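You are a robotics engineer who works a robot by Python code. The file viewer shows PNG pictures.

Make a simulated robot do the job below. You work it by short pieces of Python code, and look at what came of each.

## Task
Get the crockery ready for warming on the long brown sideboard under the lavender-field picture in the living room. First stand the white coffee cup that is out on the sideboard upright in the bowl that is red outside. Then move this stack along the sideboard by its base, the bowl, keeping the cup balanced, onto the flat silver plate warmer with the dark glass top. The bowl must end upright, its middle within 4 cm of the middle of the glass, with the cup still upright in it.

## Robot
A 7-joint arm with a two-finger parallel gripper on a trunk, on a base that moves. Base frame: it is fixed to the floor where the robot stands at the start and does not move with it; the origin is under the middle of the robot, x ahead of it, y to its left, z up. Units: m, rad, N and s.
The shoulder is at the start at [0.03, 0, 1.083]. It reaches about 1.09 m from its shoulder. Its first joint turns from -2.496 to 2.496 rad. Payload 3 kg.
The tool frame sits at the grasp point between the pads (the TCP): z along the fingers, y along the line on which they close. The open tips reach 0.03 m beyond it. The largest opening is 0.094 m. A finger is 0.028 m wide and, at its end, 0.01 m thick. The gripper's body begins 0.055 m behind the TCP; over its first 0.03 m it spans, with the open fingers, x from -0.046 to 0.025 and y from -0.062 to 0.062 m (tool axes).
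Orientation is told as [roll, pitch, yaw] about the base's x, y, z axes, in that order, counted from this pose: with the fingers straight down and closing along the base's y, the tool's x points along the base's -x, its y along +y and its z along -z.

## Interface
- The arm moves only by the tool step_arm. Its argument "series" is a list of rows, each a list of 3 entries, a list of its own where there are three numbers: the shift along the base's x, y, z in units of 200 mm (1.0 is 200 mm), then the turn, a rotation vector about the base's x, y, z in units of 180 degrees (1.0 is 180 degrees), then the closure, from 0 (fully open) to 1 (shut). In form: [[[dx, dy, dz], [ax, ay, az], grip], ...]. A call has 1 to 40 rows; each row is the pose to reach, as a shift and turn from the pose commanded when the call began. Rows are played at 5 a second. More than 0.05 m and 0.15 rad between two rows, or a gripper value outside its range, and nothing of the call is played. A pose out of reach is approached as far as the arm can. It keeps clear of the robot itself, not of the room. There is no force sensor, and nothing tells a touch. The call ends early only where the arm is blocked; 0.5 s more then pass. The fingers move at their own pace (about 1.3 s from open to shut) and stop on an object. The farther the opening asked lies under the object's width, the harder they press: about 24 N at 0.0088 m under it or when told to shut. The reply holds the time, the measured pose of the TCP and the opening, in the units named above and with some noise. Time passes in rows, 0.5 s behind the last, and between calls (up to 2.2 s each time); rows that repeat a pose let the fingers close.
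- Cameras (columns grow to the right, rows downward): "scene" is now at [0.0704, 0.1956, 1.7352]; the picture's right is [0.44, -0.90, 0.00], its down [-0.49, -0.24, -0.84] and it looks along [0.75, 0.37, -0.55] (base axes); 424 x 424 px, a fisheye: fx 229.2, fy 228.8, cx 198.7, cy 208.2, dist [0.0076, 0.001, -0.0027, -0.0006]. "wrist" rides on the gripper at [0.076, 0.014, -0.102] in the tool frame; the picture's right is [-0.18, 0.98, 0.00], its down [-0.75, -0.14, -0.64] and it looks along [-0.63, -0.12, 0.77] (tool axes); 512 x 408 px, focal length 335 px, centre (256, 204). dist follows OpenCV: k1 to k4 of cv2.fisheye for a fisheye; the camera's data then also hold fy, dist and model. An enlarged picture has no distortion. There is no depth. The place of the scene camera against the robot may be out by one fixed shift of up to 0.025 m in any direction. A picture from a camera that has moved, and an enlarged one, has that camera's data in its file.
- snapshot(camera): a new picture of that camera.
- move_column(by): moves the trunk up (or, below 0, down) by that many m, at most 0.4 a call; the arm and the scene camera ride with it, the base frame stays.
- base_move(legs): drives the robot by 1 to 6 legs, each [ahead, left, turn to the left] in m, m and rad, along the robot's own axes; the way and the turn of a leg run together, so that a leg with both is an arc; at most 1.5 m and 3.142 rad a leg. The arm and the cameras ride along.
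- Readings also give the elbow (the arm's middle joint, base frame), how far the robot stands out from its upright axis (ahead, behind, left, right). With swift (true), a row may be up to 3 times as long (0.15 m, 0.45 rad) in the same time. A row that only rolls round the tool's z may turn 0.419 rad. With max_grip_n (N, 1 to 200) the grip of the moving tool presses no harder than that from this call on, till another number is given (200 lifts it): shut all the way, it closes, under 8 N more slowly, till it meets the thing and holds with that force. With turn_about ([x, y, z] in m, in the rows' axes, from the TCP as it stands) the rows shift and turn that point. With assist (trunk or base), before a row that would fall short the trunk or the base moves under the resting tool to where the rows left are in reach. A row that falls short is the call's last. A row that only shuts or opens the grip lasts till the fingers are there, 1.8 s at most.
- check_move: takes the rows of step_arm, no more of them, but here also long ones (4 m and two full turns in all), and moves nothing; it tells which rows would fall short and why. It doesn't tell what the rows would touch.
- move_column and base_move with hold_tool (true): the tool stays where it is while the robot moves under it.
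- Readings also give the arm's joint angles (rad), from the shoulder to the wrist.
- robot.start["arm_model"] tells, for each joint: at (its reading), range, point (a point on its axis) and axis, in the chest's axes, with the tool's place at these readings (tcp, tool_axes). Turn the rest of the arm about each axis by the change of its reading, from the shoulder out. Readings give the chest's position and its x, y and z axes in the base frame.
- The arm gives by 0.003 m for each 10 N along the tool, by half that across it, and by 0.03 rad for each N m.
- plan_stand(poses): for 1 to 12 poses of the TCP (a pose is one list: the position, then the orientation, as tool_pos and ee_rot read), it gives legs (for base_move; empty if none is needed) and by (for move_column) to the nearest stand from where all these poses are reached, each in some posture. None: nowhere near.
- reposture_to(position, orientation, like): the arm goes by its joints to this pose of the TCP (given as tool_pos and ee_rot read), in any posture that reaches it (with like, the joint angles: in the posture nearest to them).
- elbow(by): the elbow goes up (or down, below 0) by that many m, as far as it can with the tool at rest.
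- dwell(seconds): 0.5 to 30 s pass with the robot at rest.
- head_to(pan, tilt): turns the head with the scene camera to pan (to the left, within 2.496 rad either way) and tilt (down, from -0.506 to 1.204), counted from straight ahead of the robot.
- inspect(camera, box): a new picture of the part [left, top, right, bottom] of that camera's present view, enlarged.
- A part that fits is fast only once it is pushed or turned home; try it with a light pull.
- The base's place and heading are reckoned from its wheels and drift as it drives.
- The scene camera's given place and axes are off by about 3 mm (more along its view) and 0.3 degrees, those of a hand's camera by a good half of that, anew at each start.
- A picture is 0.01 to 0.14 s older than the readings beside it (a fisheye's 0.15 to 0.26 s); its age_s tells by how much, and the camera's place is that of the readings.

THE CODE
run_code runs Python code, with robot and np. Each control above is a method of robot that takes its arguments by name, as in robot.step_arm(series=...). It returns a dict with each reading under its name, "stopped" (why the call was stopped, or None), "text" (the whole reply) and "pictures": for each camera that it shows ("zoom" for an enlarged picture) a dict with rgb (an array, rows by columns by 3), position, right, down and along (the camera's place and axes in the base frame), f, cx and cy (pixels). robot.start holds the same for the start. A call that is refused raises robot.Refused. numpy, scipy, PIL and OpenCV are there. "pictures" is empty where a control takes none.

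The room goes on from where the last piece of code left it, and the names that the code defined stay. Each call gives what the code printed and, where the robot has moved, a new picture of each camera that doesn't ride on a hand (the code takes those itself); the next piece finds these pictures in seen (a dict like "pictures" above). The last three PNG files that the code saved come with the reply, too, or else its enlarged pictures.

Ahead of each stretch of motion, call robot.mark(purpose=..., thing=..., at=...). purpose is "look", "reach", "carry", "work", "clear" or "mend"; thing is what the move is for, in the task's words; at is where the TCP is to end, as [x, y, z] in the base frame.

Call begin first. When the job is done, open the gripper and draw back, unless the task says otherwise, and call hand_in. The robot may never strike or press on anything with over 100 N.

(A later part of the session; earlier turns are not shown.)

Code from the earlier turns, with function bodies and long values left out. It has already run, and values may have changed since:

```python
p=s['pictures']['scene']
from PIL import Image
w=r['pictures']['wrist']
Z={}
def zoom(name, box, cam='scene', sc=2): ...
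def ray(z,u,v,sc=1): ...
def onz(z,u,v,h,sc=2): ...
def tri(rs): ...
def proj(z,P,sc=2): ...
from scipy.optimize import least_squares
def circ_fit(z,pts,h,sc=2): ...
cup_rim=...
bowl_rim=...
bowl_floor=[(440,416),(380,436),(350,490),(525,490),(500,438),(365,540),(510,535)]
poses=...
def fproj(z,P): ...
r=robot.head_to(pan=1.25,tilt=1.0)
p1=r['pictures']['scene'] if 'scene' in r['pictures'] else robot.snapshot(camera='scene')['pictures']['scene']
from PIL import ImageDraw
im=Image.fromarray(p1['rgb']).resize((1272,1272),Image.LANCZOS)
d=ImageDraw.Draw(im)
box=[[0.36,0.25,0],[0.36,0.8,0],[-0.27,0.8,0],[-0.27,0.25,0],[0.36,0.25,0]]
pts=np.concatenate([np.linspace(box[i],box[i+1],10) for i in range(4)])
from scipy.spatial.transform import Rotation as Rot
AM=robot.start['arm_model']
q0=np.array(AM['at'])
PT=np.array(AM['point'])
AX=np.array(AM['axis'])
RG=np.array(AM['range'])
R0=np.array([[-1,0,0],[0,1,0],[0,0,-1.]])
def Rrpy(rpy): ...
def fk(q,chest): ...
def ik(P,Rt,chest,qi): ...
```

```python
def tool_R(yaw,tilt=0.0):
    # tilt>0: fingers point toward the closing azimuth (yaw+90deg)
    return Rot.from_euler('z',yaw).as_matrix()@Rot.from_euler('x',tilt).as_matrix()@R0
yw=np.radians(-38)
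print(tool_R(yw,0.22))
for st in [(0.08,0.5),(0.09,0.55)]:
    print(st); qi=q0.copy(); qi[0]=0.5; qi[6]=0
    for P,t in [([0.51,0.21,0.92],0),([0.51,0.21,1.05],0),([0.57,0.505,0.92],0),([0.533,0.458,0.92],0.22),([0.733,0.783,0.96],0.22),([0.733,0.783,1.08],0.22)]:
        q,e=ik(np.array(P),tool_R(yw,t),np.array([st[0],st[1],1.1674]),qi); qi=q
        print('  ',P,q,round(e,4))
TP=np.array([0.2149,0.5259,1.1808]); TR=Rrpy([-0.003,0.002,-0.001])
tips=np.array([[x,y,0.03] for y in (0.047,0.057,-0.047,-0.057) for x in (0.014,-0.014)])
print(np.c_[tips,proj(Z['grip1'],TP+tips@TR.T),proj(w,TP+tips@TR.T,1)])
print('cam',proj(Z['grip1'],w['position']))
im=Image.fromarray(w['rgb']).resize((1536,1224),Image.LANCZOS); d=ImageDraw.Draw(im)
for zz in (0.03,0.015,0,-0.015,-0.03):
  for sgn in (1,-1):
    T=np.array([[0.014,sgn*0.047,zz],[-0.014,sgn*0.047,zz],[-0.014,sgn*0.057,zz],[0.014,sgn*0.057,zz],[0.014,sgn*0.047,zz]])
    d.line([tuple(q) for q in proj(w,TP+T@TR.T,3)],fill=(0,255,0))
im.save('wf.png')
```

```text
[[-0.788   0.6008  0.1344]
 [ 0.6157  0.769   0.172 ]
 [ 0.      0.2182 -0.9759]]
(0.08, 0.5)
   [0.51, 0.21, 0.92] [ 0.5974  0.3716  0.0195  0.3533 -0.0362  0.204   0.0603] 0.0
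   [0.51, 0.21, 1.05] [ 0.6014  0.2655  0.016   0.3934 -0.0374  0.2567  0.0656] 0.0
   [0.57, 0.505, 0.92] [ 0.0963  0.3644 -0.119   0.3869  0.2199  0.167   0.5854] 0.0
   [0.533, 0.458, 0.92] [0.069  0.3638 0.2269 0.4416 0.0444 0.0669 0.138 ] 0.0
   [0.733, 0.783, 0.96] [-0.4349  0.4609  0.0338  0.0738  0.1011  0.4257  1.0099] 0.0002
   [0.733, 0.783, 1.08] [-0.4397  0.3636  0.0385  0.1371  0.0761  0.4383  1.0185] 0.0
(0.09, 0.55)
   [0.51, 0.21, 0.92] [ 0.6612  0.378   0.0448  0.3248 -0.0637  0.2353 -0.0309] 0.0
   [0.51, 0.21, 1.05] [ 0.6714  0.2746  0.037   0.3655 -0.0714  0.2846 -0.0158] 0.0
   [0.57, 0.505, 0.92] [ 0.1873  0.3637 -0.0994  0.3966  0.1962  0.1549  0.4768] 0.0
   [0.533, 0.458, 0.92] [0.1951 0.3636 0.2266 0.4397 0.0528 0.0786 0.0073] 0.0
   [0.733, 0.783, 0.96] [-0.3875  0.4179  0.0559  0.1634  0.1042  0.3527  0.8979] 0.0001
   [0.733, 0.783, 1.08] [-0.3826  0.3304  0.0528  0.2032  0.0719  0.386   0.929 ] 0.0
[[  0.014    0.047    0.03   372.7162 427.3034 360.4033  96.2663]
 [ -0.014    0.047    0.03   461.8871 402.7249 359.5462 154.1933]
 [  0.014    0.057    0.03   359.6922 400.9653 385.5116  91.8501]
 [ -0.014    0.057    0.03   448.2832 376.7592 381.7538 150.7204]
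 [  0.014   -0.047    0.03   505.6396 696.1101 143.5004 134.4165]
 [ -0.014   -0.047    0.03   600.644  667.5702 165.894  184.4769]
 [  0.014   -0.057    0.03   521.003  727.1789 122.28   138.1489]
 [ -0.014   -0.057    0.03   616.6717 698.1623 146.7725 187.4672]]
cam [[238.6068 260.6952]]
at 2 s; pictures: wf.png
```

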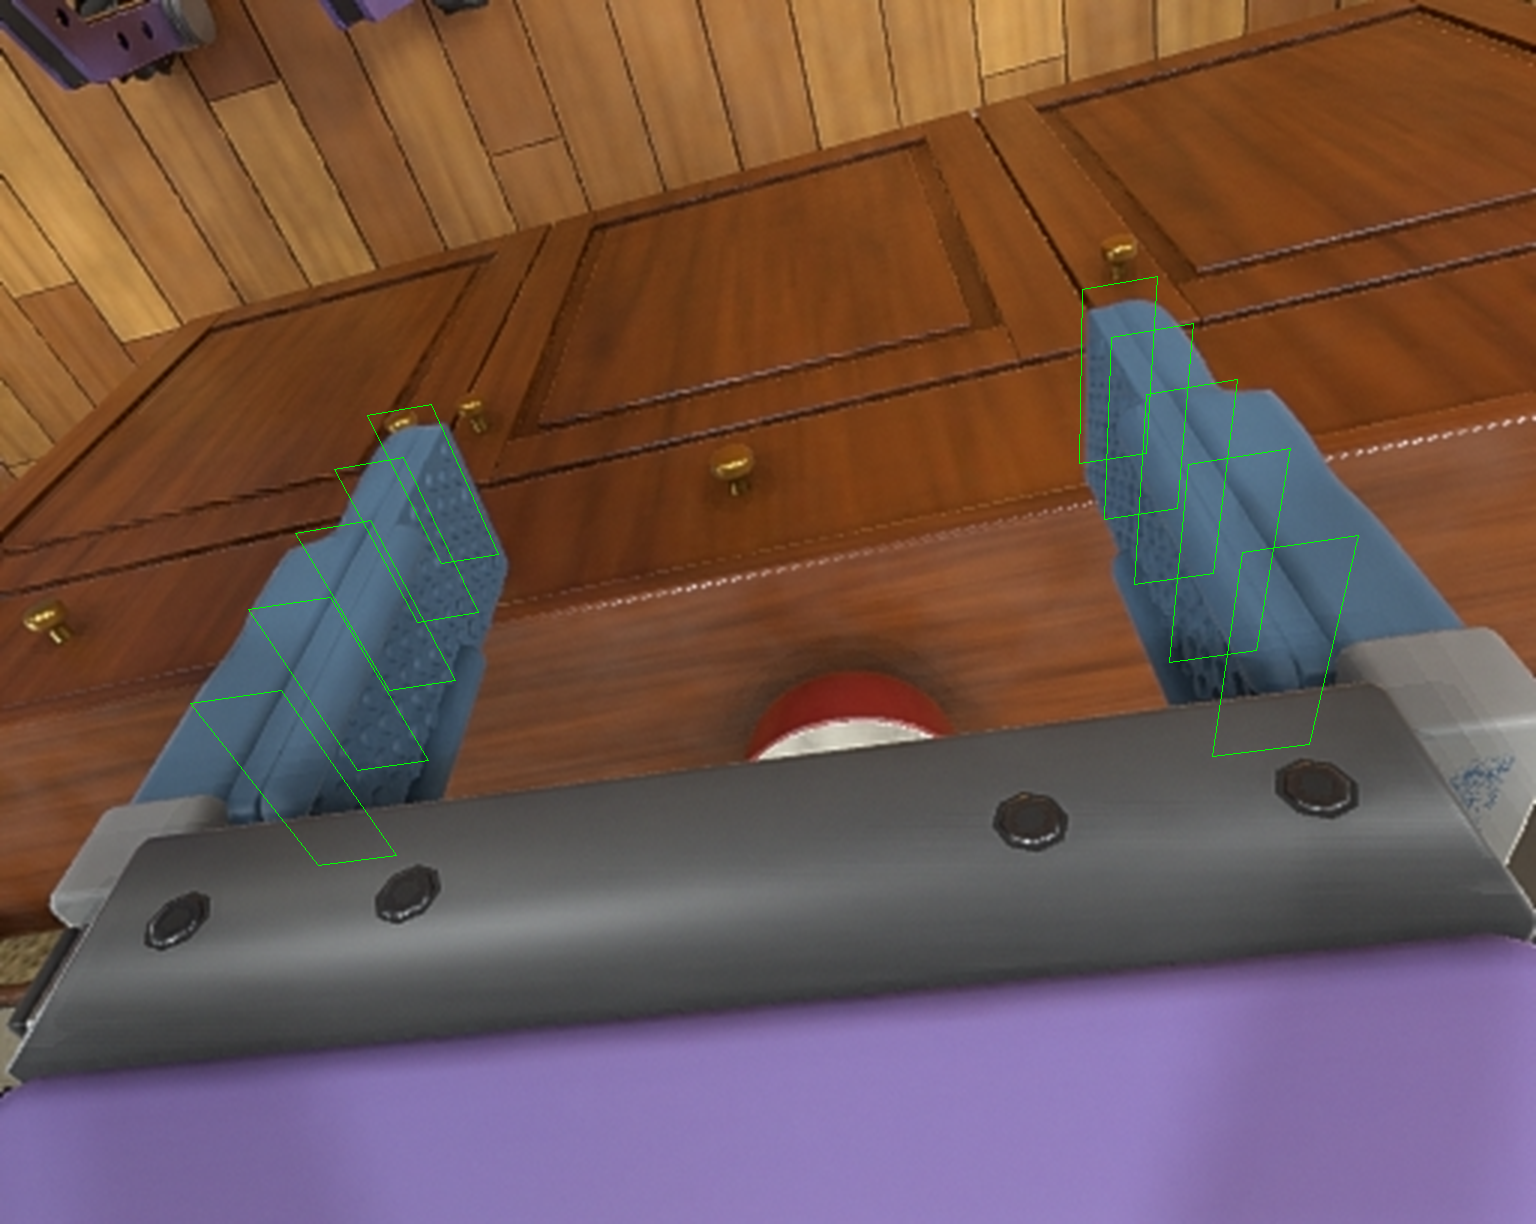

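```python
robot.mark(purpose='reach',thing='white coffee cup',at=[0.30,1.056,1.181])
r=robot.base_move(legs=[[0.085,0.53,0.0]]); print(r['text'])
robot.mark(purpose='look',thing='cup, bowl and plate warmer',at=[0.30,1.056,1.181])
r=robot.head_to(pan=-0.1,tilt=0.9); print(r['text'])
p2=robot.snapshot(camera='scene')['pictures']['scene']
print({k:v for k,v in p2.items() if k!='rgb'})
print(fproj(p2,[[0.50,0.203,0.9],[0.56,0.495,0.9],[0.76,0.82,0.9]]))
Image.fromarray(p2['rgb']).resize((1272,1272),Image.LANCZOS).save('s2.png')
```

```text
time_s: 5.2
tool_pos: [0.3114, 1.0565, 1.1807]
ee_rot: [-0.005, 0.002, -0.016]
grip_width: 0.0941
joint angles: [-1.236, 0.211, 0.005, 0.311, -0.007, 0.424, 1.232]
elbow: [0.2387, 0.8627, 1.5268]
trunk travel left (down, up): [-0.175, 0.215]
robot x, y, heading: [0.0865, 0.5326, -0.02]
stands out: [0.284, 0.279, 0.591, 0.249]
chest position: [0.087, 0.5377, 1.1677]
chest axes: [[0.9999, -0.017, -0.001], [0.017, 0.9998, -0.0039], [0.0011, 0.0039, 1.0]]
head pan, tilt: [1.248, 1.0]
time_s: 7.1
tool_pos: [0.311, 1.056, 1.1806]
ee_rot: [-0.003, 0.002, -0.016]
grip_width: 0.0941
joint angles: [-1.236, 0.209, 0.005, 0.311, -0.007, 0.422, 1.232]
elbow: [0.2382, 0.8608, 1.5262]
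trunk travel left (down, up): [-0.175, 0.215]
robot x, y, heading: [0.0865, 0.5323, -0.02]
stands out: [0.284, 0.278, 0.591, 0.249]
chest position: [0.0871, 0.5372, 1.1677]
chest axes: [[0.9999, -0.017, -0.001], [0.017, 0.9998, -0.0038], [0.0011, 0.0038, 1.0]]
head pan, tilt: [-0.101, 0.901]
{'position': array([0.151 , 0.6702, 1.7024]), 'right': array([-0.1174, -0.9931,  0.0039]), 'down': array([-0.7784,  0.0896, -0.6214]), 'along': array([ 0.6167, -0.076 , -0.7835]), 'f': 229.2, 'cx': 198.7, 'cy': 208.2, 'fy': 228.8, 'dist': array([ 0.0076,  0.001 , -0.0027, -0.0006]), 'model': 'fisheye', 'age_s': 0.218}
[[299.7405 252.6628]
 [229.6621 249.6005]
 [147.9795 216.81  ]]
at 7 s; pictures: scene, s2.png
```

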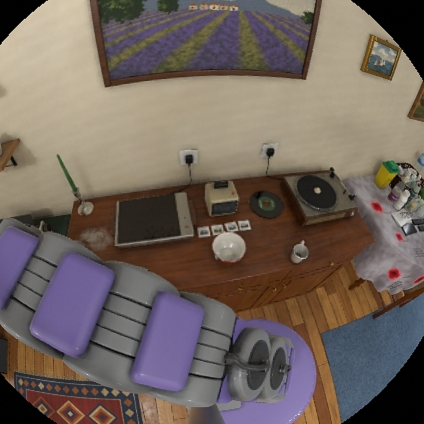

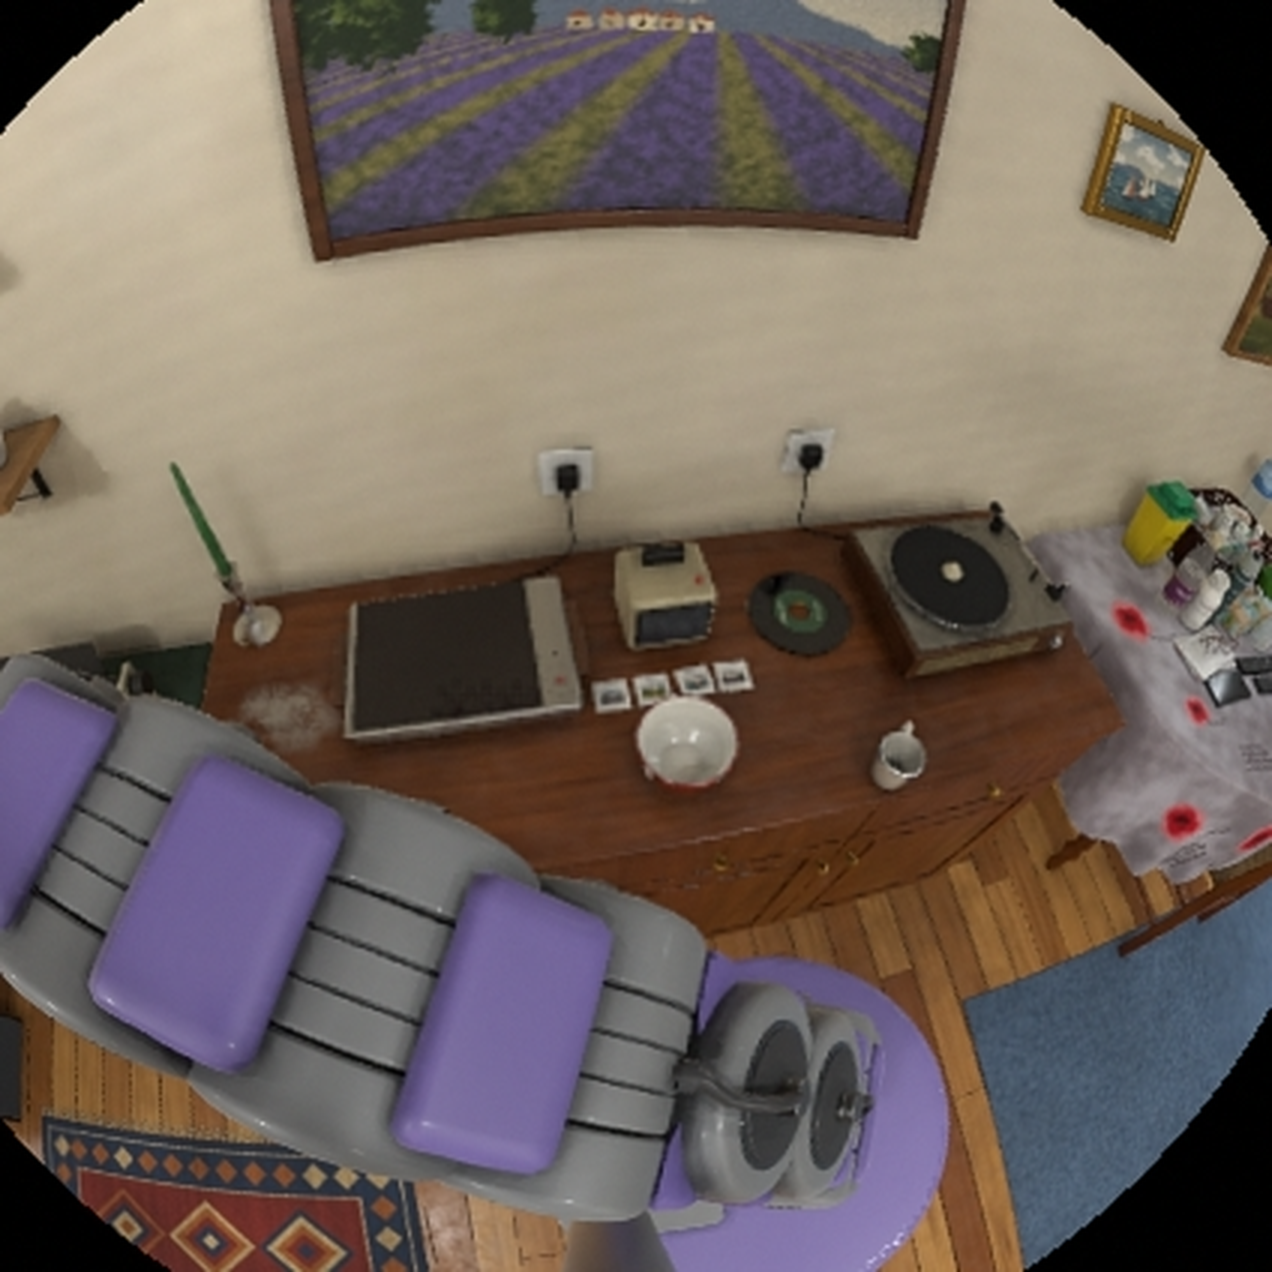

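```python
zoom('cup2',[280,232,320,272])
zoom('bowl2',[205,223,253,271])
zoom('warm2',[108,172,202,266])
```

```text
cup2 {'position': array([0.151 , 0.6702, 1.7024]), 'right': array([-0.1174, -0.9931,  0.0039]), 'down': array([-0.7784,  0.0896, -0.6214]), 'along': array([ 0.6167, -0.076 , -0.7835]), 'f': 1581.7, 'cx': -557.2, 'cy': -124.7, 'age_s': 0.218} (424, 424, 3)
bowl2 {'position': array([0.151 , 0.6702, 1.7024]), 'right': array([-0.1174, -0.9931,  0.0039]), 'down': array([-0.7784,  0.0896, -0.6214]), 'along': array([ 0.6167, -0.076 , -0.7835]), 'f': 1581.7, 'cx': -6.0, 'cy': -66.3, 'age_s': 0.218} (424, 424, 3)
warm2 {'position': array([0.151 , 0.6702, 1.7024]), 'right': array([-0.1174, -0.9931,  0.0039]), 'down': array([-0.7784,  0.0896, -0.6214]), 'along': array([ 0.6167, -0.076 , -0.7835]), 'f': 960.8, 'cx': 409.7, 'cy': 161.6, 'age_s': 0.218} (424, 424, 3)
at 7 s; pictures: cup2.png, bowl2.png, warm2.png
```

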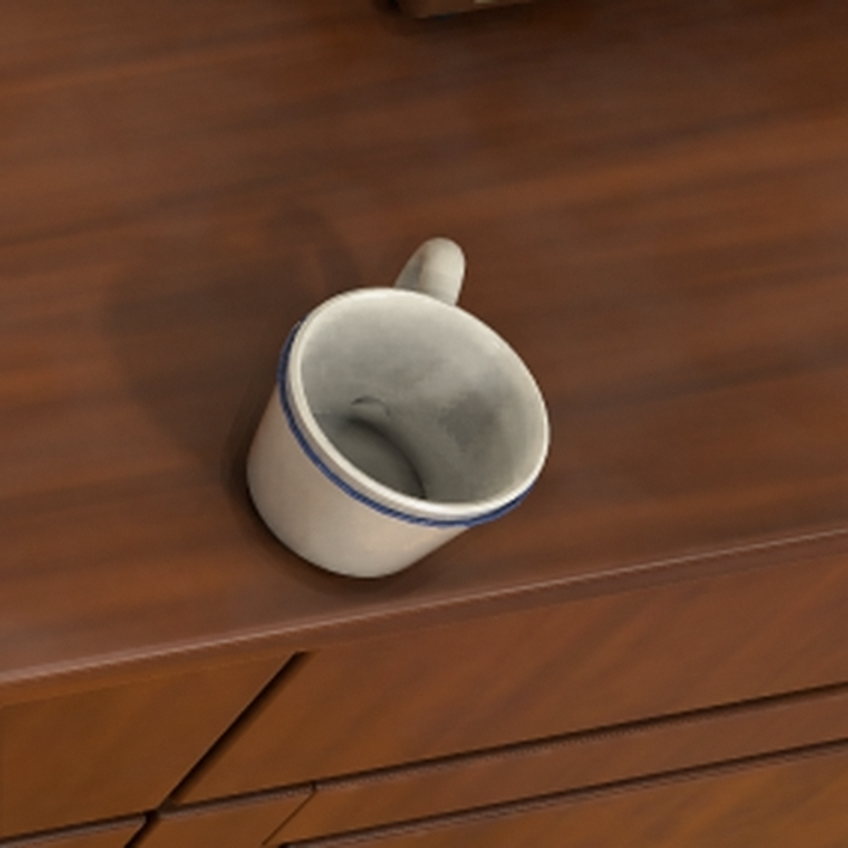

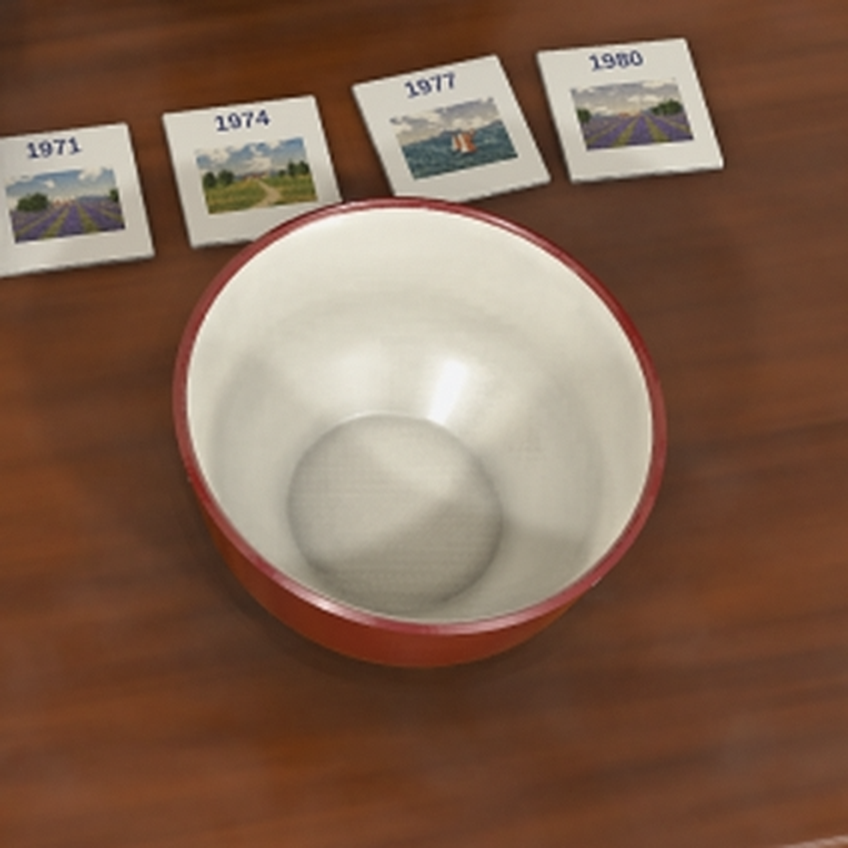

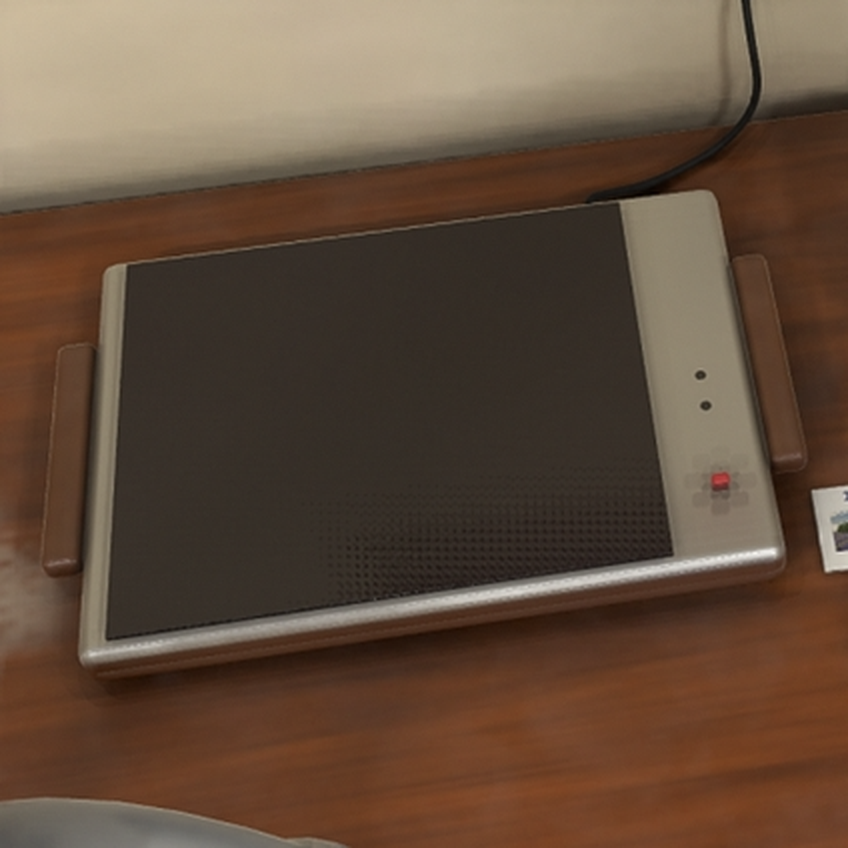

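```python
g0=[(362,229),(678,319),(511,553),(159,430)]; g2=[(127,265),(620,202),(674,556),(106,640)]
G=[]
for a,b in zip(g0,g2):
    P,e=tri([ray(Z['warm0'],*a,2),ray(Z['warm2'],*b,2)]); G.append(P); print('glass',P,round(e[0],4))
print('mid',np.mean(G,0))
for a,b in [((381,108),None),((488,147),(127,123)),((517,156),(163,113)),((630,196),(316,96)),((665,205),(352,85)),((785,237),(498,56)),((751,341),(550,181)),((815,253),(538,51))]:
    if b: P,e=tri([ray(Z['bowl0'],*a,2),ray(Z['bowl2'],*b,2)]); print('slide',P,round(e[0],4))
cup_rim2=[(375,288),(325,301),(296,335),(287,380),(305,432),(350,480),(400,511),(450,519),(505,505),(540,470),(549,430),(535,380),(495,332),(440,299)]
bowl_rim2=[(400,198),(310,210),(230,262),(182,340),(173,410),(195,485),(260,570),(350,620),(450,634),(540,615),(620,555),(661,470),(664,410),(635,325),(570,252),(490,212)]
bowl_floor2=[(385,414),(325,435),(290,490),(292,535),(330,590),(400,611),(470,585),(502,525),(490,470),(445,428)]
def circ3(obs,x0):
    def f(c):
        out=[]
        for z,pts,sc in obs:
            P=np.array([onz(z,u,v,c[2],sc) for u,v in pts]); out+=list(np.hypot(P[:,0]-c[0],P[:,1]-c[1])-c[3])
        return np.array(out)
    r=least_squares(f,x0); return r.x, np.abs(r.fun).max()
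print('cup rim',circ3([(Z['cup0'],cup_rim,2),(Z['cup2'],cup_rim2,2)],[0.5,0.2,0.92,0.034]))
print('bowl rim',circ3([(Z['bowl0'],bowl_rim,2),(Z['bowl2'],bowl_rim2,2)],[0.56,0.5,0.92,0.067]))
print('bowl floor',circ3([(Z['bowl0'],bowl_floor,2),(Z['bowl2'],bowl_floor2,2)],[0.56,0.5,0.86,0.03]))
cb0=[(287,435),(305,468),(335,489),(365,494),(395,485),(412,468)]; cb2=[(247,470),(255,505),(285,545),(325,570),(365,578),(400,570)]
print('cup base',circ3([(Z['cup0'],cb0,2),(Z['cup2'],cb2,2)],[0.5,0.2,0.86,0.03]))
print('handle',tri([ray(Z['cup0'],490,285,2),ray(Z['cup2'],443,255,2)]))
```

```text
glass [0.8687 0.964  0.8968] 0.0004
glass [0.8855 0.6936 0.8971] 0.0007
glass [0.652  0.6797 0.8949] 0.0011
glass [0.6354 0.9501 0.8955] 0.0004
mid [0.7604 0.8218 0.8961]
slide [0.7088 0.5562 0.8569] 0.0009
slide [0.7113 0.5441 0.856 ] 0.0004
slide [0.7117 0.4942 0.8579] 0.0011
slide [0.7167 0.4811 0.8545] 0.0009
slide [0.7214 0.432  0.8569] 0.0014
slide [0.6734 0.4255 0.8552] 0.0015
slide [0.7209 0.4188 0.8567] 0.0005
cup rim (array([0.4999, 0.2033, 0.9142, 0.0344]), np.float64(0.002947855053094438))
bowl rim (array([0.5633, 0.4982, 0.9226, 0.0679]), np.float64(0.0025037376641643266))
bowl floor (array([0.5627, 0.4985, 0.8607, 0.0314]), np.float64(0.0027395607453983978))
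cup base (array([0.4996, 0.2033, 0.8544, 0.0252]), np.float64(0.0016987958803719935))
handle (array([0.549 , 0.1677, 0.8996]), [np.float64(0.0013563884470813364), np.float64(0.0013563884470814453)])
at 7 s; pictures: none, as the robot has not moved
```

```python
from scipy.interpolate import CubicSpline, PchipInterpolator
CMD={'p':np.array(r['tool_pos']),'R':Rrpy(r['ee_rot']),'g':0.0}
def make_rows(wps,n,g=None,ease=True,tail=0):
    # wps: list of (pos,R); smooth path from the commanded pose
    P=np.array([CMD['p']]+[np.array(w_[0],float) for w_ in wps])
    V=np.array([np.zeros(3)]+[Rot.from_matrix(w_[1]@CMD['R'].T).as_rotvec() for w_ in wps])
    seg=np.linalg.norm(np.diff(P,axis=0),axis=1)+0.1*np.linalg.norm(np.diff(V,axis=0),axis=1)+1e-6
    s=np.r_[0,np.cumsum(seg)]/seg.sum()
    fp=PchipInterpolator(s,P); fv=PchipInterpolator(s,V)
    t=np.arange(1,n+1)/n
    u=(1-np.cos(np.pi*t))/2 if ease else t
    if ease: u=0.75*u+0.25*t
    g1=CMD['g'] if g is None else g
    rows=[]
    for ui in u:
        gi=g1(ui) if callable(g1) else CMD['g']+(g1-CMD['g'])*min(1,ui*1.3)
        rows.append([list(map(float,(fp(ui)-CMD['p'])/0.2)),list(map(float,fv(ui)/np.pi)),float(gi)])
    rows+= [rows[-1]]*tail
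    return rows
def play(rows,**kw):
    r=robot.step_arm(series=rows,**kw)
    CMD['p']=CMD['p']+np.array(rows[-1][0])*0.2
    CMD['R']=Rot.from_rotvec(np.array(rows[-1][1])*np.pi).as_matrix()@CMD['R']; CMD['g']=rows[-1][2]
    print(r['text']); print('stopped',r['stopped'],'cmd',CMD['p'],Rot.from_matrix(CMD['R']@R0.T).as_euler('xyz'))
    return r
def wsnap(name,sc=2):
    r=robot.snapshot(camera='wrist'); z=r['pictures']['wrist']; Z[name]=z
    im=Image.fromarray(z['rgb']); im.resize((im.width*sc,im.height*sc),Image.LANCZOS).save(name+'.png'); return z
YW=np.radians(-36)
rows=make_rows([([0.46,0.80,1.135],tool_R(YW*0.5)),([0.528,0.543,1.07],tool_R(YW))],18)
print(max(np.linalg.norm(np.diff([x[0] for x in rows],axis=0),axis=1))*0.2)
c=robot.check_move(series=rows); print(c['text'])
```

```text
0.04440891895621235
every row is in reach
at 7 s; pictures: scene
```

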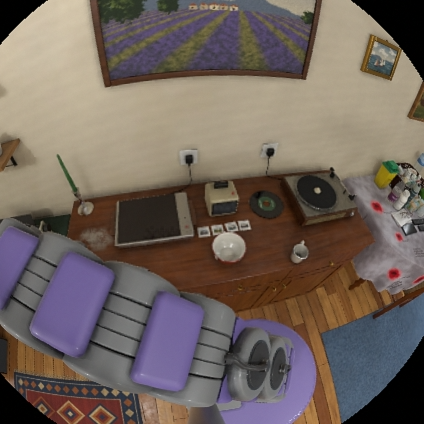

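```python
robot.mark(purpose='reach',thing='white coffee cup',at=[0.51,0.213,0.92])
r=play(rows)
w1=wsnap('w1'); print({k:v for k,v in w1.items() if k!='rgb'})
b=proj(w1,[[0.573,0.508,0.92]],1)[0]; print(b)
zoom('wb1',[int(b[0]-125),int(b[1]-110),int(b[0]+125),int(b[1]+90)],cam='wrist')
```

```text
time_s: 11.7
tool_pos: [0.5267, 0.5431, 1.0699]
ee_rot: [0.001, 0.003, -0.631]
grip_width: 0.0941
joint angles: [-0.094, 0.136, 0.133, 0.532, -0.419, 0.211, 0.944]
elbow: [0.4089, 0.5052, 1.5006]
joints allow a turn about the tool's z of: [2.967, -4.363]
trunk travel left (down, up): [-0.175, 0.215]
robot x, y, heading: [0.0865, 0.5323, -0.02]
stands out: [0.501, 0.28, 0.247, 0.25]
chest position: [0.0896, 0.535, 1.1668]
chest axes: [[0.9999, -0.017, -0.0019], [0.017, 0.9999, -0.0005], [0.0019, 0.0005, 1.0]]
head pan, tilt: [-0.101, 0.899]
stopped None cmd [0.528 0.543 1.07 ] [ 0.      0.     -0.6283]
{'position': array([0.4739, 0.5988, 1.1732]), 'right': array([ 0.7273,  0.6864, -0.0013]), 'down': array([ 0.5272, -0.5574,  0.6414]), 'along': array([ 0.4395, -0.4672, -0.7671]), 'f': 334.9, 'cx': 256.0, 'cy': 204.0, 'age_s': 0.034}
[268.0469 132.8322]
wb1 {'position': array([0.4739, 0.5988, 1.1732]), 'right': array([ 0.7273,  0.6864, -0.0013]), 'down': array([ 0.5272, -0.5574,  0.6414]), 'along': array([ 0.4395, -0.4672, -0.7671]), 'f': 683.1, 'cx': 231.5, 'cy': 371.3, 'age_s': 0.034} (408, 512, 3)
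at 12 s; pictures: scene, w1.png, wb1.png
```

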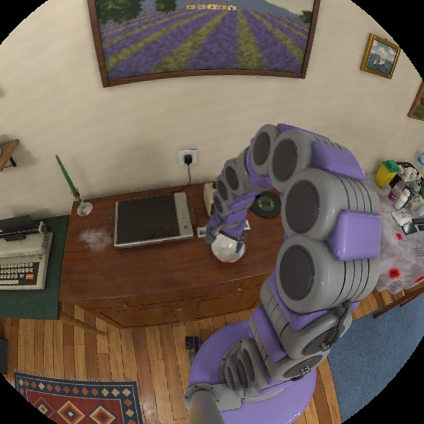

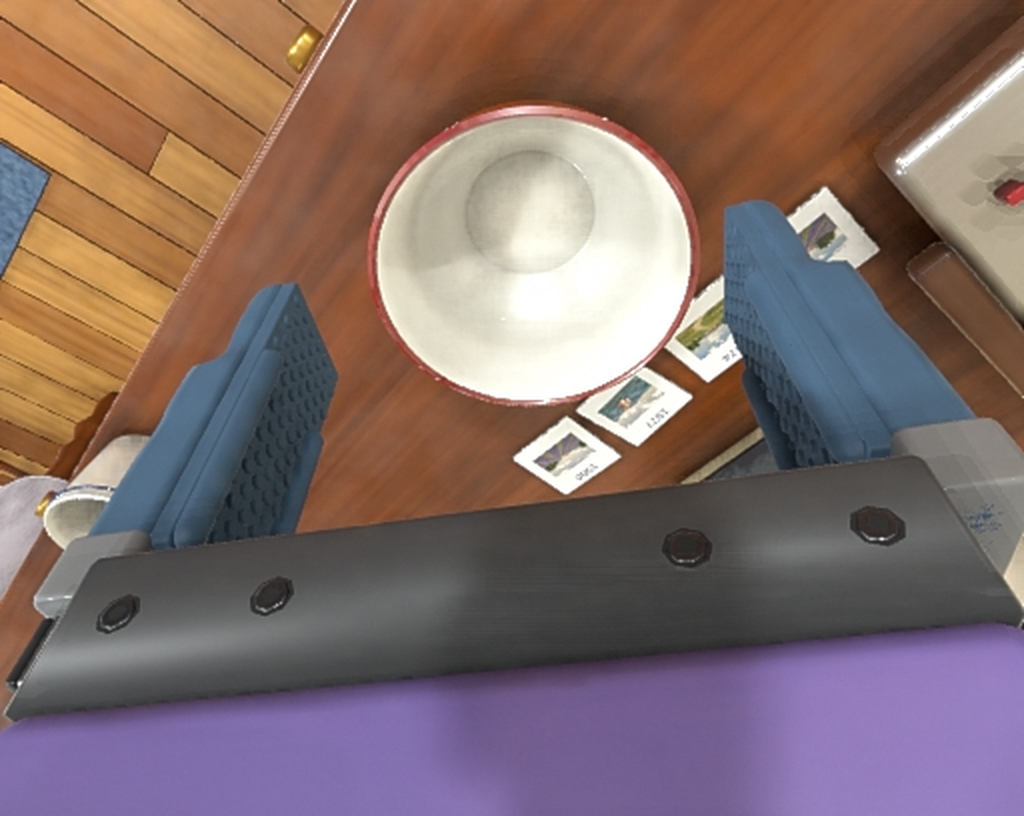

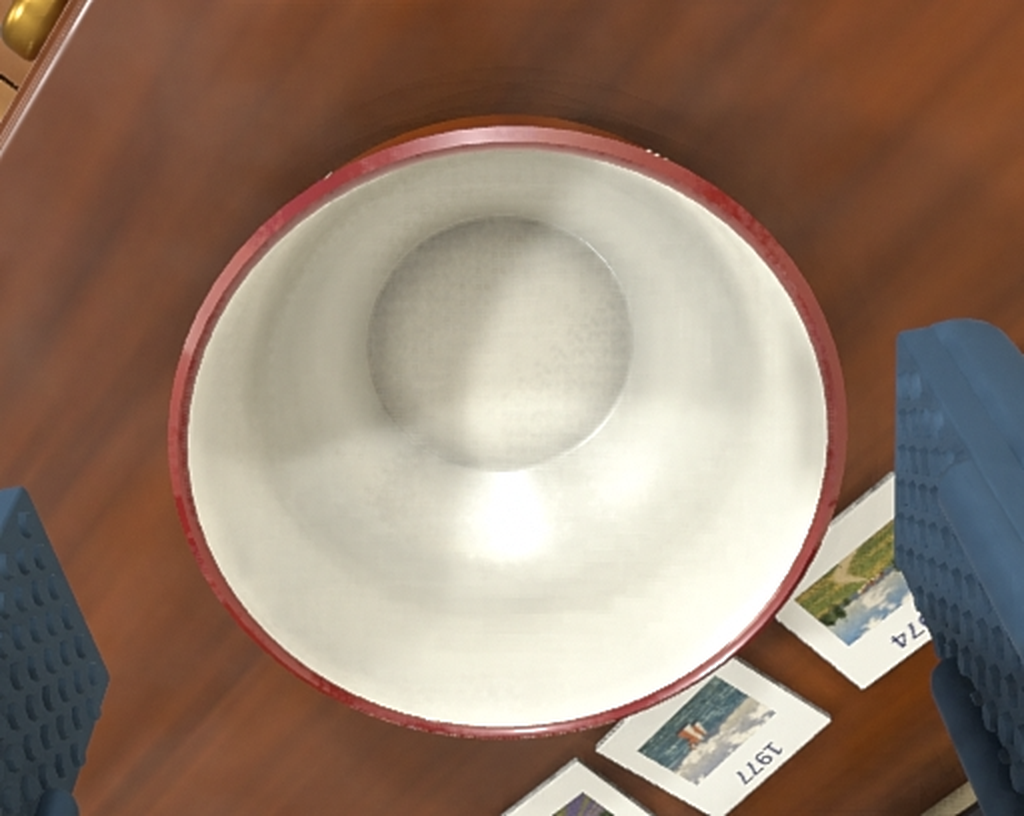

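```python
br_w=[(512,126),(400,143),(300,196),(215,285),(175,380),(170,450),(195,555),(265,655),(380,720),(510,740),(640,712),(760,632),(828,525),(847,430),(830,335),(765,230),(660,158)]
bi_w=[(512,143),(400,162),(300,220),(225,300),(190,400),(190,470),(215,555),(280,645),(390,708),(510,726),(630,703),(750,622),(812,520),(828,430),(810,335),(750,240),(650,172)]
bf_w=[(505,216),(440,232),(390,275),(368,340),(385,405),(440,455),(500,471),(565,452),(615,405),(633,340),(612,275),(565,230)]
for h in (0.92,0.925,0.93,0.935):
    print(h,'rim',circ_fit(Z['wb1'],br_w,h),'inner',circ_fit(Z['wb1'],bi_w,h)[0],'floor',circ_fit(Z['wb1'],bf_w,h-0.062)[0])
# slides: corners seen from both cameras at this stand
cs=[(('wb1',830,718),(352,85)),(('wb1',862,688),(316,96)),(('w1',621,455),(538,51)),(('w1',566,494),(685,38)),(('w1',513,458),(723,166)),(('wb1',597,747),(550,181)),(('w1',636,446),(498,56)),(('w1',879,247),(-30,139))]
for (n,u,v),b in cs[:-1]:
    print(n,'wrist',onz(Z[n],u,v,0.862),'scene',onz(Z['bowl2'],*b,0.8565))
zoom('grip2',[196,205,256,265])
```

```text
0.92 rim (array([0.5767, 0.5023, 0.0698]), np.float64(0.0005970566227623958)) inner [0.5763 0.5029 0.0661] floor [0.5759 0.5032 0.0321]
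0.925 rim (array([0.5747, 0.5042, 0.0684]), np.float64(0.0005852664053690032)) inner [0.5743 0.5048 0.0648] floor [0.5743 0.5047 0.0316]
0.93 rim (array([0.5726, 0.5061, 0.067 ]), np.float64(0.0005734761878337519)) inner [0.5723 0.5067 0.0635] floor [0.5727 0.5062 0.0311]
0.935 rim (array([0.5706, 0.508 , 0.0657]), np.float64(0.0005616859703008459)) inner [0.5703 0.5086 0.0622] floor [0.571  0.5078 0.0306]
wb1 wrist [0.7235 0.4898 0.862 ] scene [0.7142 0.4817 0.8565]
wb1 wrist [0.7212 0.5029 0.862 ] scene [0.7113 0.4941 0.8565]
w1 wrist [0.7296 0.4289 0.862 ] scene [0.7205 0.4188 0.8565]
w1 wrist [0.7304 0.3792 0.862 ] scene [0.7201 0.3698 0.8565]
w1 wrist [0.681  0.3792 0.862 ] scene [0.67   0.3704 0.8565]
wb1 wrist [0.6821 0.4355 0.862 ] scene [0.6708 0.4263 0.8565]
w1 wrist [0.7305 0.4406 0.862 ] scene [0.7201 0.4322 0.8565]
grip2 {'position': array([0.1525, 0.6645, 1.7018]), 'right': array([-0.1176, -0.9931,  0.0007]), 'down': array([-0.7789,  0.0918, -0.6204]), 'along': array([ 0.616 , -0.0735, -0.7843]), 'f': 1552.3, 'cx': 18.6, 'cy': 21.7, 'age_s': 0.241} (424, 424, 3)
at 12 s; pictures: grip2.png
```

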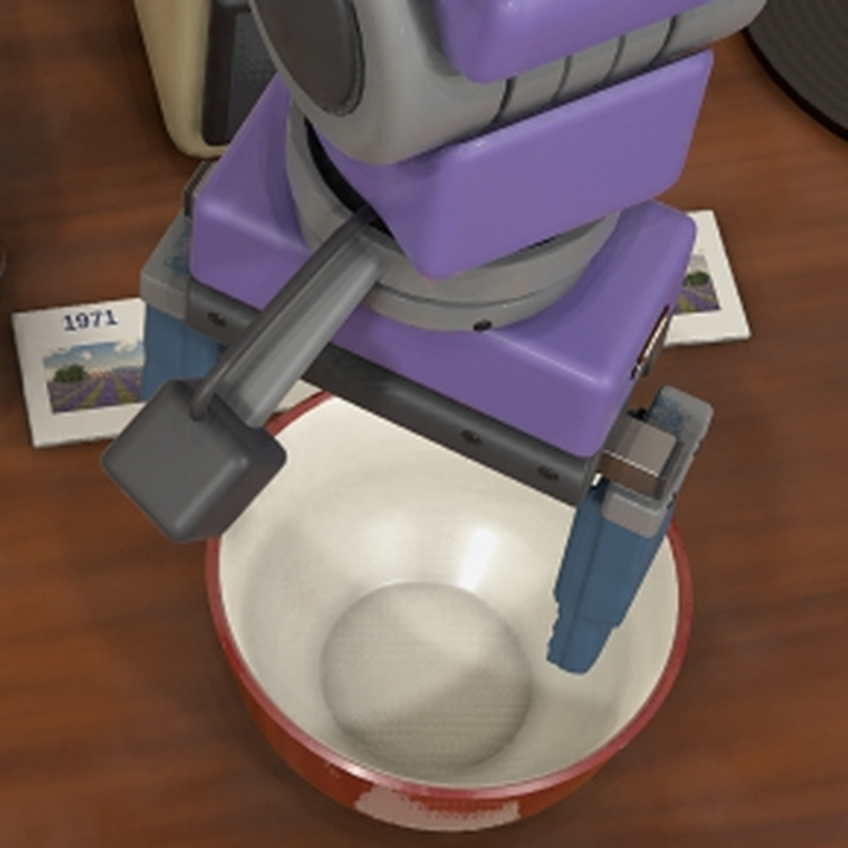

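```python
SH=np.array([0.010,0.009,0.005])
robot.mark(purpose='reach',thing='white coffee cup',at=[0.51,0.212,0.92])
rows=make_rows([([0.515,0.30,1.035],tool_R(YW)),([0.510,0.212,0.99],tool_R(YW))],11)
r=play(rows)
w2=wsnap('w2'); print({k:v for k,v in w2.items() if k!='rgb'})
b=proj(w2,[[0.51,0.212,0.91]],1)[0]; print(b)
zoom('wc2',[int(b[0]-125),max(0,int(b[1]-90)),int(b[0]+125),max(0,int(b[1]-90))+200],cam='wrist')
```

```text
time_s: 15.0
tool_pos: [0.5085, 0.2111, 0.9944]
ee_rot: [0.001, 0.003, -0.631]
grip_width: 0.0941
joint angles: [0.38, 0.246, 0.361, 0.414, -0.78, 0.257, 0.314]
elbow: [0.3719, 0.2589, 1.4068]
joints allow a turn about the tool's z of: [3.316, -3.316]
trunk travel left (down, up): [-0.175, 0.215]
robot x, y, heading: [0.0865, 0.5323, -0.02]
stands out: [0.488, 0.281, 0.247, 0.375]
chest position: [0.0884, 0.5319, 1.1675]
chest axes: [[0.9999, -0.017, -0.002], [0.017, 0.9999, 0.0016], [0.0019, -0.0016, 1.0]]
head pan, tilt: [-0.101, 0.899]
stopped None cmd [0.51  0.212 0.99 ] [ 0.      0.     -0.6283]
{'position': array([0.4546, 0.2679, 1.0961]), 'right': array([0.7277, 0.6859, 0.0002]), 'down': array([ 0.5273, -0.5597,  0.6393]), 'along': array([ 0.4385, -0.4651, -0.769 ]), 'f': 334.9, 'cx': 256.0, 'cy': 204.0, 'age_s': 0.026}
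[259.3516 102.7452]
wc2 {'position': array([0.4546, 0.2679, 1.0961]), 'right': array([0.7277, 0.6859, 0.0002]), 'down': array([ 0.5273, -0.5597,  0.6393]), 'along': array([ 0.4385, -0.4651, -0.769 ]), 'f': 683.1, 'cx': 249.9, 'cy': 391.7, 'age_s': 0.026} (408, 512, 3)
at 15 s; pictures: scene, w2.png, wc2.png
```

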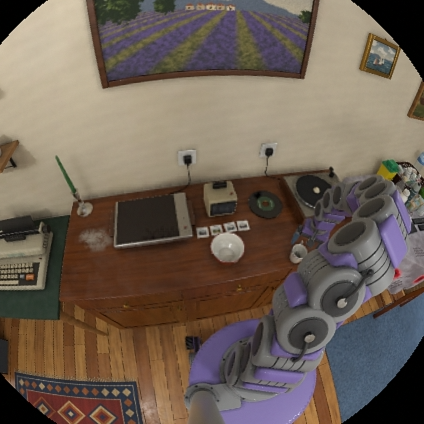

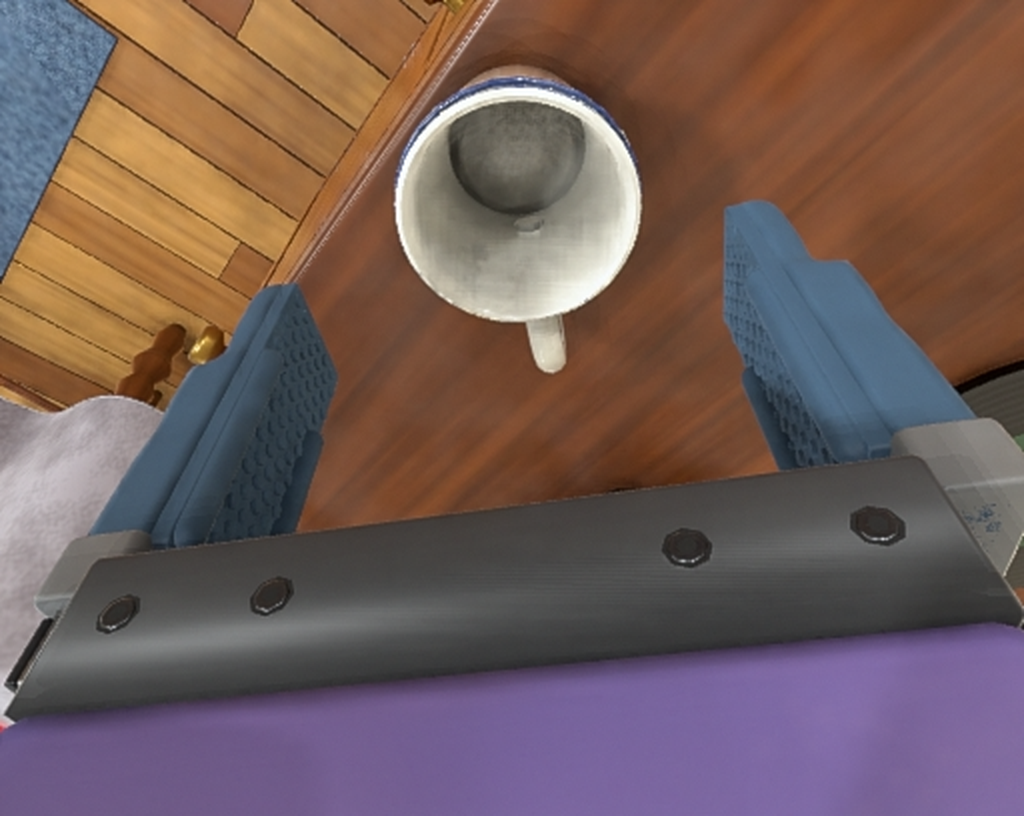

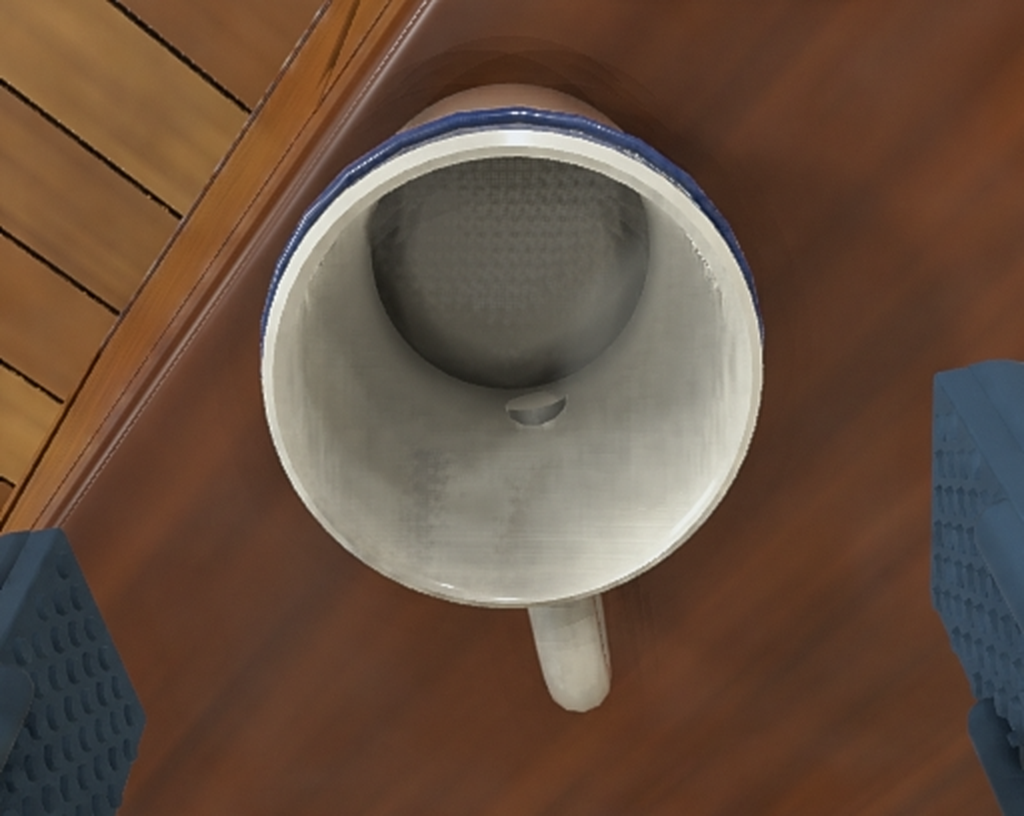

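```python
cr_w=[(512,129),(420,146),(340,197),(285,275),(262,370),(280,460),(340,545),(420,592),(510,608),(600,592),(685,540),(742,460),(763,370),(745,280),(690,198),(605,146)]
cf_w=[(372,255),(385,315),(425,362),(470,382),(512,388),(570,374),(620,335),(645,280),(650,240)]
for h in (0.915,0.92,0.925):
    print(h,circ_fit(Z['wc2'],cr_w,h),circ_fit(Z['wc2'],cf_w,h-0.054)[0], 'handle',onz(Z['wc2'],581,711,h-0.012))
print(robot.snapshot(camera='scene')['text'])
def shifted(z):
    y=dict(z); y['position']=np.array(z['position'])+SH; return y
C=np.array([0.5105,0.2115,0]); az=np.radians(-36)
e=np.array([np.cos(az),np.sin(az),0]); nn=np.array([-np.sin(az),np.cos(az),0])
def onplane(z,u,v,off=0):
    o,d=ray(z,u,v,2); t=(off-(o-C)@nn)/(d@nn); P=o+t*d; return np.array([(P-C)@e,P[2]-0.859])
for uv in [(450,298),(470,285),(487,277),(497,290),(490,312),(475,335)]: print('cup0 handle mid',onplane(shifted(Z['cup0']),*uv))
for uv in [(410,285),(425,258),(443,243),(457,258),(455,290)]: print('cup2 handle mid',onplane(shifted(Z['cup2']),*uv))
```

```text
0.915 (array([0.5109, 0.2106, 0.0347]), np.float64(0.00028195420745871086)) [0.51   0.2115 0.0236] handle [0.5636 0.173  0.903 ]
0.92 (array([0.5093, 0.2122, 0.0337]), np.float64(0.0002741697181976588)) [0.5089 0.2127 0.0231] handle [0.5608 0.1755 0.908 ]
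0.925 (array([0.5078, 0.2138, 0.0327]), np.float64(0.00026638522899354034)) [0.5077 0.2139 0.0226] handle [0.558  0.1779 0.913 ]
taken
cup0 handle mid [0.0375 0.06  ]
cup0 handle mid [0.0471 0.0606]
cup0 handle mid [0.0559 0.0583]
cup0 handle mid [0.0646 0.0406]
cup0 handle mid [0.0646 0.024 ]
cup0 handle mid [0.0597 0.0109]
cup2 handle mid [0.0654 0.0163]
cup2 handle mid [0.0702 0.0251]
cup2 handle mid [0.0652 0.0416]
cup2 handle mid [0.046  0.0626]
cup2 handle mid [0.0295 0.0704]
at 15 s; pictures: none, as the robot has not moved
```

```python
B=np.array([0.5735,0.5053]); TZ=0.859
def rz(z,u,v,c,hs,sc=2):
    o,d=ray(z,u,v,sc); return np.array([np.linalg.norm((o+d*(TZ+h-o[2])/d[2])[:2]-c) for h in hs])
hs=np.arange(0,0.075,0.005); print('h   ',hs)
# own centre for each view, from the rim at 0.928
cb={}
cb['bowl0']=circ_fit(shifted(Z['bowl0']),bowl_rim,0.928)[0]; cb['bowl2']=circ_fit(shifted(Z['bowl2']),bowl_rim2,0.928)[0]; cb['wb1']=circ_fit(Z['wb1'],br_w,0.928)[0]
cb['wm0']=circ_fit(Z['wm0'],[(297,657),(330,630),(380,608),(440,597),(500,601),(545,613),(565,622)],0.928)[0]
print(cb)
print('wm0 ',np.min([rz(Z['wm0'],u,v,np.array([0.5762,0.507]),hs) for u,v in [(440,531),(380,543),(330,580),(300,630),(510,545),(560,580),(585,612)]],0))
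print('b0  ',np.min([rz(shifted(Z['bowl0']),u,v,cb['bowl0'][:2],hs) for u,v in [(450,616),(500,605),(550,572),(590,520),(615,465)]],0))
print('b2  ',np.min([rz(shifted(Z['bowl2']),u,v,cb['bowl2'][:2],hs) for u,v in [(430,666),(350,655),(280,620),(230,565),(200,510),(510,650),(570,610)]],0))
print('wb1 ',np.min([rz(Z['wb1'],u,v,cb['wb1'][:2],hs) for u,v in [(512,116),(420,129),(600,128),(370,150)]],0))
ring=[(243,350),(270,470),(350,560),(510,610),(660,555),(740,450),(762,340),(290,250),(720,240)]
for h in (0.025,0.03,0.035,0.04,0.045): print('ring',h,circ_fit(Z['wb1'],ring,TZ+h))
for n,bx in (('cup0',(410,240,530,370)),('cup2',(370,210,490,330))):
    im=Image.fromarray(Z[n]['rgb']).crop([v//2 for v in bx]); im.resize((im.width*12,im.height*12),Image.BICUBIC).save(n+'h.png')
zoom('cup3',[283,238,311,266])
```

```text
h    [0.    0.005 0.01  0.015 0.02  0.025 0.03  0.035 0.04  0.045 0.05  0.055
 0.06  0.065 0.07 ]
{'bowl0': array([0.5741, 0.507 , 0.0676]), 'bowl2': array([0.5722, 0.5074, 0.0681]), 'wb1': array([0.5735, 0.5053, 0.0676]), 'wm0': array([0.5761, 0.5069, 0.0675])}
wm0  [0.0347 0.0394 0.0441 0.0489 0.0522 0.055  0.0576 0.0585 0.0599 0.0617
 0.0639 0.0665 0.0694 0.0726 0.076 ]
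b0   [0.0415 0.0445 0.0476 0.0506 0.0537 0.0567 0.0591 0.0605 0.062  0.0637
 0.0645 0.0654 0.0665 0.0677 0.0691]
b2   [0.0454 0.0478 0.0501 0.0525 0.0549 0.0572 0.059  0.0607 0.0622 0.0633
 0.0645 0.0658 0.0672 0.0686 0.0701]
wb1  [0.0507 0.0521 0.0534 0.0548 0.0561 0.0575 0.0589 0.0602 0.0615 0.0627
 0.0639 0.0651 0.0663 0.0676 0.0688]
ring 0.025 (array([0.5757, 0.5034, 0.0578]), np.float64(0.0013322639815473922))
ring 0.03 (array([0.574 , 0.5051, 0.0568]), np.float64(0.0013092303719032042))
ring 0.035 (array([0.5722, 0.5067, 0.0558]), np.float64(0.0012861967623293905))
ring 0.04 (array([0.5704, 0.5084, 0.0548]), np.float64(0.0012631631525972797))
ring 0.045 (array([0.5687, 0.51  , 0.0538]), np.float64(0.0012401295428414935))
cup3 {'position': array([0.1526, 0.6609, 1.7042]), 'right': array([-0.1175, -0.9931, -0.0014]), 'down': array([-0.7789,  0.093 , -0.6202]), 'along': array([ 0.616 , -0.0718, -0.7845]), 'f': 1581.7, 'cx': -525.5, 'cy': -118.9, 'age_s': 0.233} (424, 424, 3)
at 15 s; pictures: cup0h.png, cup2h.png, cup3.png
```

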